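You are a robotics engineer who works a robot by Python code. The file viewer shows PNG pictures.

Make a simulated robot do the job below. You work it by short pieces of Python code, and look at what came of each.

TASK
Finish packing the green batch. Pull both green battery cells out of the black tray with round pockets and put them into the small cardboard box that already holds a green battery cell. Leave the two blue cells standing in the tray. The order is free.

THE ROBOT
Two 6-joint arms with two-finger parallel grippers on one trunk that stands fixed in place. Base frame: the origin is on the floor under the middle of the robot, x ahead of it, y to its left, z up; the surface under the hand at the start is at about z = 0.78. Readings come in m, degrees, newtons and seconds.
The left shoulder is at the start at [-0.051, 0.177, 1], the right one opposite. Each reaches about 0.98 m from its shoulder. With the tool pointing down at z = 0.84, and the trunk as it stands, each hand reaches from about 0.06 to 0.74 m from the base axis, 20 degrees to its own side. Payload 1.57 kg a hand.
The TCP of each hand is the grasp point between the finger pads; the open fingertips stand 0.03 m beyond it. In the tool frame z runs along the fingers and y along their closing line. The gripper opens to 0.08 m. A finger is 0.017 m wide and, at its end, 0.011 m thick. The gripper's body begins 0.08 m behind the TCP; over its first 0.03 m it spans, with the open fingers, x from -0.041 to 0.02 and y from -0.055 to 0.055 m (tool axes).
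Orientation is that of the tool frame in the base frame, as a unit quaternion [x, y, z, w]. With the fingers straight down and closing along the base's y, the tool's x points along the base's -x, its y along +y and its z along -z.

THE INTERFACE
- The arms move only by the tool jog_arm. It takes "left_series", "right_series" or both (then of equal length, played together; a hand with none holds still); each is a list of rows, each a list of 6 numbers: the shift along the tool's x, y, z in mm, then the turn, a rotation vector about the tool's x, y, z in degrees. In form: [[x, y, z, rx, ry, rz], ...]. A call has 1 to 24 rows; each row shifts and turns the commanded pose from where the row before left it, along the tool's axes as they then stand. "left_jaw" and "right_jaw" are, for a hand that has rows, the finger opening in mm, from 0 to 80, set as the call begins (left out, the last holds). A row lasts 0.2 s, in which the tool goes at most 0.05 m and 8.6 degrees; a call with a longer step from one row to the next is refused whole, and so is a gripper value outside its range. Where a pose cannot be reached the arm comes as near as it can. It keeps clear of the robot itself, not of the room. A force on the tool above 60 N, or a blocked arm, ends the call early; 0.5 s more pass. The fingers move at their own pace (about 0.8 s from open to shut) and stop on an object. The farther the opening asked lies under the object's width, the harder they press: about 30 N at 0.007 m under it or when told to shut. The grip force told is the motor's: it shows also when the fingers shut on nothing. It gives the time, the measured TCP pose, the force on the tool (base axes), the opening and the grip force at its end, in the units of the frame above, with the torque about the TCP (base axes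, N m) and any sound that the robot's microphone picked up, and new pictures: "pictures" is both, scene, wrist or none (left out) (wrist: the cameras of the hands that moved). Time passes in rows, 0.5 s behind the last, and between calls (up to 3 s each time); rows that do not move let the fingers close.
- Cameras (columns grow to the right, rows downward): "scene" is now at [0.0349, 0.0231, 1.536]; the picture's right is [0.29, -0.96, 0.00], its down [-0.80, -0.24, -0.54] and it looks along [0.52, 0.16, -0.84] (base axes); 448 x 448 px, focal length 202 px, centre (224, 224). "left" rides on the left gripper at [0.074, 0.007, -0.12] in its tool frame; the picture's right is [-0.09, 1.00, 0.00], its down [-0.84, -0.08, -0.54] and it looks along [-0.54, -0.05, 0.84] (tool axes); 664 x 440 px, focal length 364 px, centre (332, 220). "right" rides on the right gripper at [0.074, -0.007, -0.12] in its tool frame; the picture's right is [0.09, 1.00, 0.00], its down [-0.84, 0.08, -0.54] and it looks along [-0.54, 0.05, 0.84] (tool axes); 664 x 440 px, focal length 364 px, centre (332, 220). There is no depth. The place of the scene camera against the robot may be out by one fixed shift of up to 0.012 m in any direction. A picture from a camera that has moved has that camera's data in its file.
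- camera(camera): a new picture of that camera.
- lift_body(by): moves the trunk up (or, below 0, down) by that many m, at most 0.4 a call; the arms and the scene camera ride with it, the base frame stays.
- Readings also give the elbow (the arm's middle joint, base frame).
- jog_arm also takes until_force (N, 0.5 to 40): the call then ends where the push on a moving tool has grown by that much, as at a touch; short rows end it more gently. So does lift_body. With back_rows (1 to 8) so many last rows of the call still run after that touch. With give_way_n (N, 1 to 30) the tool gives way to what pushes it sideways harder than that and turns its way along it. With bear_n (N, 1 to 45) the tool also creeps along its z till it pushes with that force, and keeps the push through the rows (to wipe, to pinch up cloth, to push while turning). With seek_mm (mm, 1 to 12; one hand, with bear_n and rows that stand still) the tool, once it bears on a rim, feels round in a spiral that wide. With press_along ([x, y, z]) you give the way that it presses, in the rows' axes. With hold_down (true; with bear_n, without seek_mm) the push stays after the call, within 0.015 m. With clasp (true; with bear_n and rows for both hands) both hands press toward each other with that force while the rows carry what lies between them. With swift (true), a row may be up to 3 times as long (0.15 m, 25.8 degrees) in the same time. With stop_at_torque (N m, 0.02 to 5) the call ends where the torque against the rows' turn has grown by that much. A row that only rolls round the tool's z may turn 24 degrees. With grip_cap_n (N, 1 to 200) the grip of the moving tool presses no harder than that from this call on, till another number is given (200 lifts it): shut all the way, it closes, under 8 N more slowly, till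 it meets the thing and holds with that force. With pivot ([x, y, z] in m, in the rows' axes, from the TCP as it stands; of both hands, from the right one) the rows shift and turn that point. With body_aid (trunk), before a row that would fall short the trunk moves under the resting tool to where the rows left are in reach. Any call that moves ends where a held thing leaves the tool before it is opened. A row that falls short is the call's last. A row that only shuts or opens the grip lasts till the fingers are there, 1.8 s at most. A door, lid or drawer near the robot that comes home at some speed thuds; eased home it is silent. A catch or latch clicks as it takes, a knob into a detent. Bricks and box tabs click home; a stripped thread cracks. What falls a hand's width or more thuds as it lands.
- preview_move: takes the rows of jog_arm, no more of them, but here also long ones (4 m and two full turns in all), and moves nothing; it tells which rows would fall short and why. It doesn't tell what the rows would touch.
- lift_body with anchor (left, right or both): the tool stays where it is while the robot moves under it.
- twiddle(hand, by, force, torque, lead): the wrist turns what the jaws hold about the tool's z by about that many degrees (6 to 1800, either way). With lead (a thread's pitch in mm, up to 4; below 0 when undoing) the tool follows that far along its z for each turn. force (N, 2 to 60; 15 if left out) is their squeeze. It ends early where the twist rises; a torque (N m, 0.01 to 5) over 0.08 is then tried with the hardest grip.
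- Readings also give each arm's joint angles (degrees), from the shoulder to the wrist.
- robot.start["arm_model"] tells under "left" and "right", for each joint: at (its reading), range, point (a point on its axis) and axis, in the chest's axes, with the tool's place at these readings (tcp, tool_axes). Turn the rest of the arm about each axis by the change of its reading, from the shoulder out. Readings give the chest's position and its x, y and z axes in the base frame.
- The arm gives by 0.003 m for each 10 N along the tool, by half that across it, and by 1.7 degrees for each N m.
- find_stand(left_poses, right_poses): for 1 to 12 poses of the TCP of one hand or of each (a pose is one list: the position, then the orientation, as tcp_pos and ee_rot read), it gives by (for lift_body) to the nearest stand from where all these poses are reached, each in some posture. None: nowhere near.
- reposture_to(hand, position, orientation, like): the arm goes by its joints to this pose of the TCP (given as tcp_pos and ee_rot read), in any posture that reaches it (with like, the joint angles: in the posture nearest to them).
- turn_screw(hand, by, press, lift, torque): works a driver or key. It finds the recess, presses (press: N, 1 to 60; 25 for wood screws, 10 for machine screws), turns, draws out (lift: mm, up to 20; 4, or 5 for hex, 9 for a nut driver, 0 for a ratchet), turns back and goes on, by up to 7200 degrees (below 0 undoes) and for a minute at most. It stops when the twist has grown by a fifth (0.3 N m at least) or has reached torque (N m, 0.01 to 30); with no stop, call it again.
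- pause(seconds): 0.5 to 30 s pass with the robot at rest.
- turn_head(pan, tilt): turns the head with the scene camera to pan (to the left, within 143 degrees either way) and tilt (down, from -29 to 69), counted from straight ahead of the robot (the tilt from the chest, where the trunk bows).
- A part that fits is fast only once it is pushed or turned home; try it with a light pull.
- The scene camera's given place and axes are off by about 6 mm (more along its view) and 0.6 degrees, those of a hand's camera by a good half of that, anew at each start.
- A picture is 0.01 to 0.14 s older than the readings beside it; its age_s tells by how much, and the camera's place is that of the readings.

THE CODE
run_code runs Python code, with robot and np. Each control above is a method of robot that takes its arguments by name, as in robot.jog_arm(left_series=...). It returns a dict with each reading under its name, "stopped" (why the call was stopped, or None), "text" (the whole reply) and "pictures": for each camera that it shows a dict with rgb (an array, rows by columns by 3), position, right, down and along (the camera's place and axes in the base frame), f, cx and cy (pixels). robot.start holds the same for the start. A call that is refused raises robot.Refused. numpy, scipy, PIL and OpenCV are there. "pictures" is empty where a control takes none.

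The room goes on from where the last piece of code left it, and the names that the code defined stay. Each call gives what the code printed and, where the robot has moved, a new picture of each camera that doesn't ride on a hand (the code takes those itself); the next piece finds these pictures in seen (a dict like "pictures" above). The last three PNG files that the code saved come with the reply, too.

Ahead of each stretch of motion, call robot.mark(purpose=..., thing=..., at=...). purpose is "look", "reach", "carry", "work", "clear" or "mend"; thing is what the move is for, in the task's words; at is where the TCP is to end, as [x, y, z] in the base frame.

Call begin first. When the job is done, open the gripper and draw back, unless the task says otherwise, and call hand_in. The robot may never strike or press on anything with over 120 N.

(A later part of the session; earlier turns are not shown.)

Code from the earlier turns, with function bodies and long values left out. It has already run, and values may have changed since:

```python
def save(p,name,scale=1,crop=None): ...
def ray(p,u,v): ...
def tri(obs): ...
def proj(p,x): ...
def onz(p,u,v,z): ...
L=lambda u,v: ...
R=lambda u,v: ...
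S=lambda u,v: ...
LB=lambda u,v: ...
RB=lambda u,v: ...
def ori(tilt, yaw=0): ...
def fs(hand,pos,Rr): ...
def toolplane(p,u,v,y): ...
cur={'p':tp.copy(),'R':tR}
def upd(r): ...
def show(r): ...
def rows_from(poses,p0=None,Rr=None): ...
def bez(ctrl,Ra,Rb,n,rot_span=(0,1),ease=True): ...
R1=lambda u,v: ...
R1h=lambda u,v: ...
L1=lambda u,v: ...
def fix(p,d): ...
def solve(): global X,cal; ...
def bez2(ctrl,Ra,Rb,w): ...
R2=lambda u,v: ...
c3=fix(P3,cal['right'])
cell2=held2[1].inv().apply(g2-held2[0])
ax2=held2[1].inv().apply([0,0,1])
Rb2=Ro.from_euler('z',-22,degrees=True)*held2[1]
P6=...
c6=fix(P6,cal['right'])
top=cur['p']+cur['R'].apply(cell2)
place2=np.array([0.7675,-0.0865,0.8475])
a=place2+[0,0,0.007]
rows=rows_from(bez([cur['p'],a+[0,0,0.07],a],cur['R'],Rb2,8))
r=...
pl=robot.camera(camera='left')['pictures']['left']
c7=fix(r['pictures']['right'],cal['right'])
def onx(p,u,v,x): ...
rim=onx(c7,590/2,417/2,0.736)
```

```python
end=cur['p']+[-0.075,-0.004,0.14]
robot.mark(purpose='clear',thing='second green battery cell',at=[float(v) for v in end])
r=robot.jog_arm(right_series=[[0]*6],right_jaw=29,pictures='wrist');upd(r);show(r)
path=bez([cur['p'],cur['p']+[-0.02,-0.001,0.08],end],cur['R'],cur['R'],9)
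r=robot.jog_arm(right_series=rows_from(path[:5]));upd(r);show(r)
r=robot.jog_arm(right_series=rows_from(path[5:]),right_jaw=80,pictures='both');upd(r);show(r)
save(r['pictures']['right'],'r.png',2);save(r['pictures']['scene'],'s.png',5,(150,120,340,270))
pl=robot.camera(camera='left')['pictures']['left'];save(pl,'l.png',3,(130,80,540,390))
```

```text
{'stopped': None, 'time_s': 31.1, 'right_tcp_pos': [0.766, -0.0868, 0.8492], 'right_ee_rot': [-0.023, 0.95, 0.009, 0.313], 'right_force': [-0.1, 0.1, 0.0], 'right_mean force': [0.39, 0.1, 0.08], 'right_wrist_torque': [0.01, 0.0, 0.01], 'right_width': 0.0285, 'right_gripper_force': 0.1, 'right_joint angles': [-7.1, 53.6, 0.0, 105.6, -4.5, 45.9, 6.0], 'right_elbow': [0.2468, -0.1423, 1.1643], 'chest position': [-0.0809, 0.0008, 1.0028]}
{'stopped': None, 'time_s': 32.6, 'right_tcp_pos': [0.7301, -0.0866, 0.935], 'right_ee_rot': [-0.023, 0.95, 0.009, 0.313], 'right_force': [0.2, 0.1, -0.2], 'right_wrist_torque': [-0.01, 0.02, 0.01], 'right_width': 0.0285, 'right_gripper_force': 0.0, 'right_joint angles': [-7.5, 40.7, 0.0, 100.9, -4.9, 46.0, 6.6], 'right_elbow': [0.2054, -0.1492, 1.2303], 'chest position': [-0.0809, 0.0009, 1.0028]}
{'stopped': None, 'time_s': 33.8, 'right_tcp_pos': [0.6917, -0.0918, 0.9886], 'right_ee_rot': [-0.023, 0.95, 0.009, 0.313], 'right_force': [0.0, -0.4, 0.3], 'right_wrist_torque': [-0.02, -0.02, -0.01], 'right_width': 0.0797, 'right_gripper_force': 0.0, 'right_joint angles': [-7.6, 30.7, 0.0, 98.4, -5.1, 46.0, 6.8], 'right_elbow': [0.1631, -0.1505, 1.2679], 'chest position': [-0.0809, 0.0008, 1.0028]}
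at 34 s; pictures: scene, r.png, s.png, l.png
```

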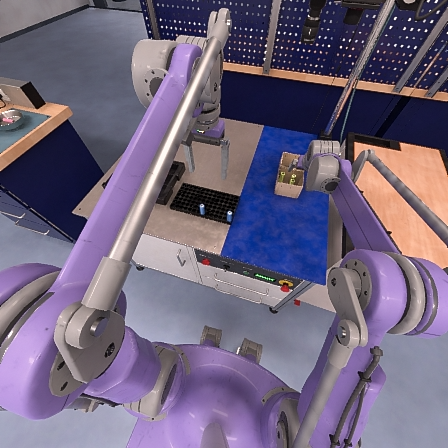

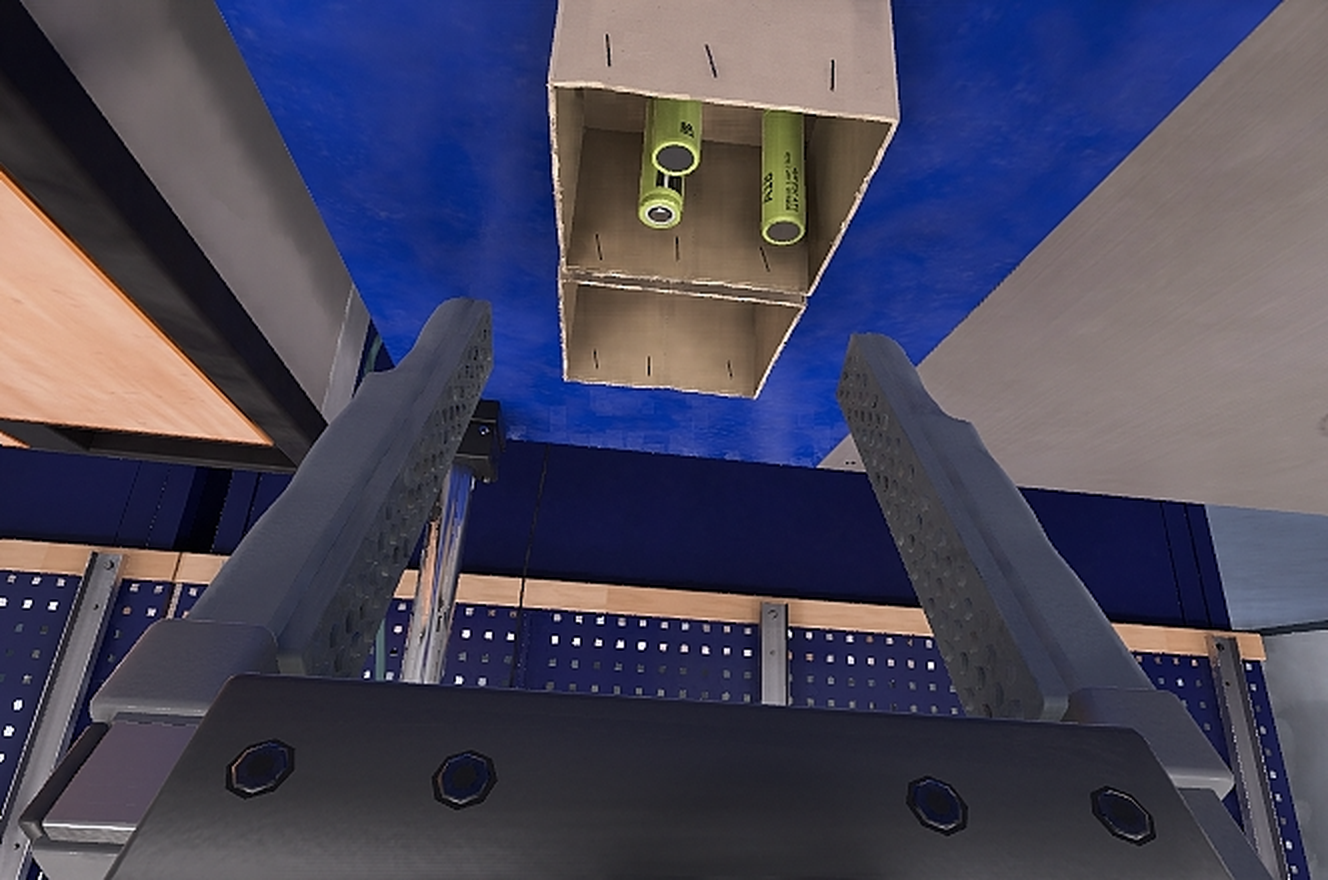

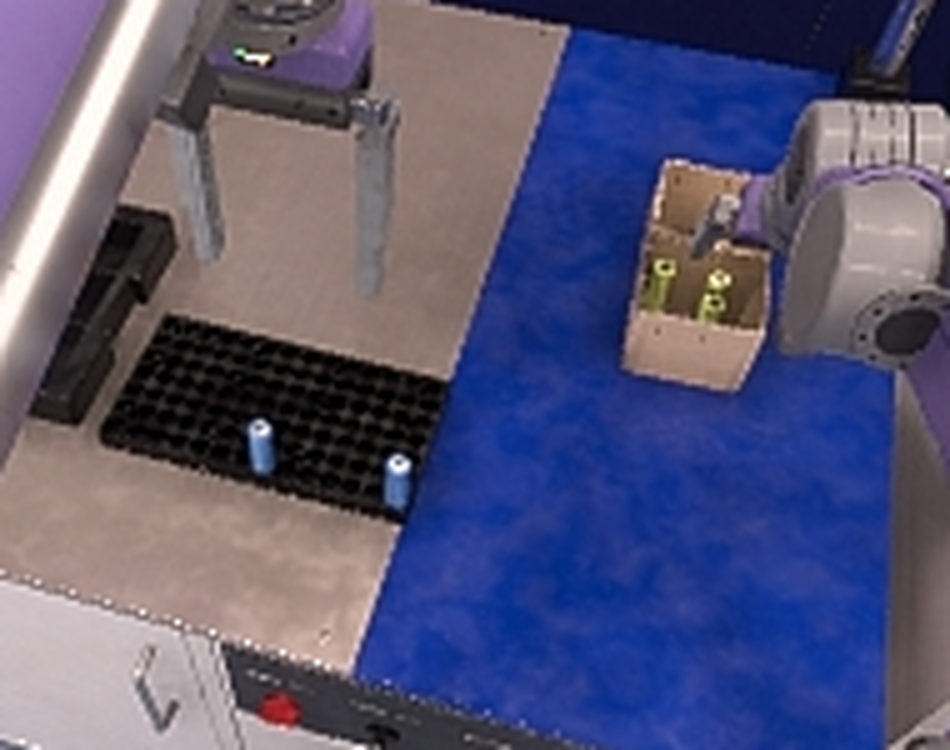

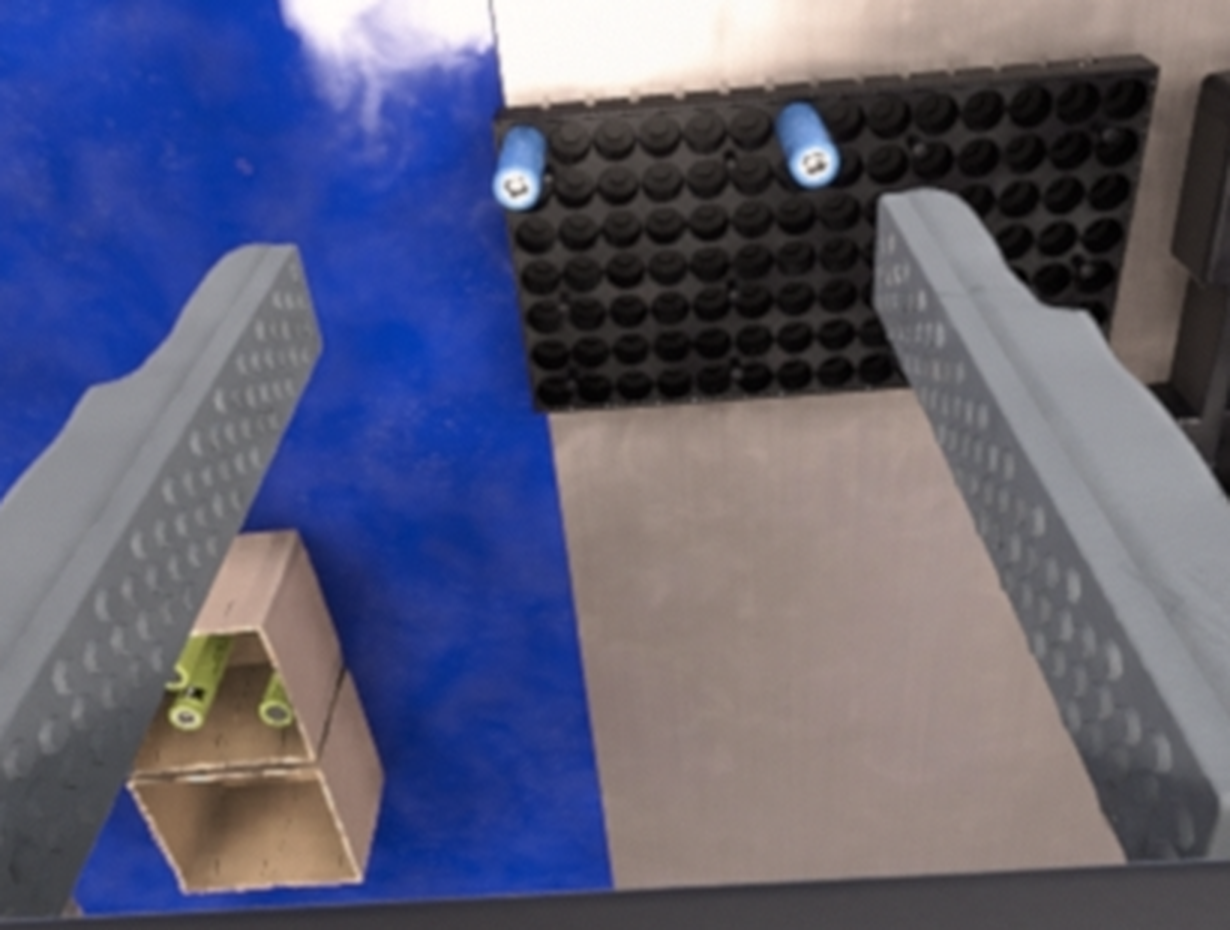

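Request:
hand_in()

```text
Handed in.
```

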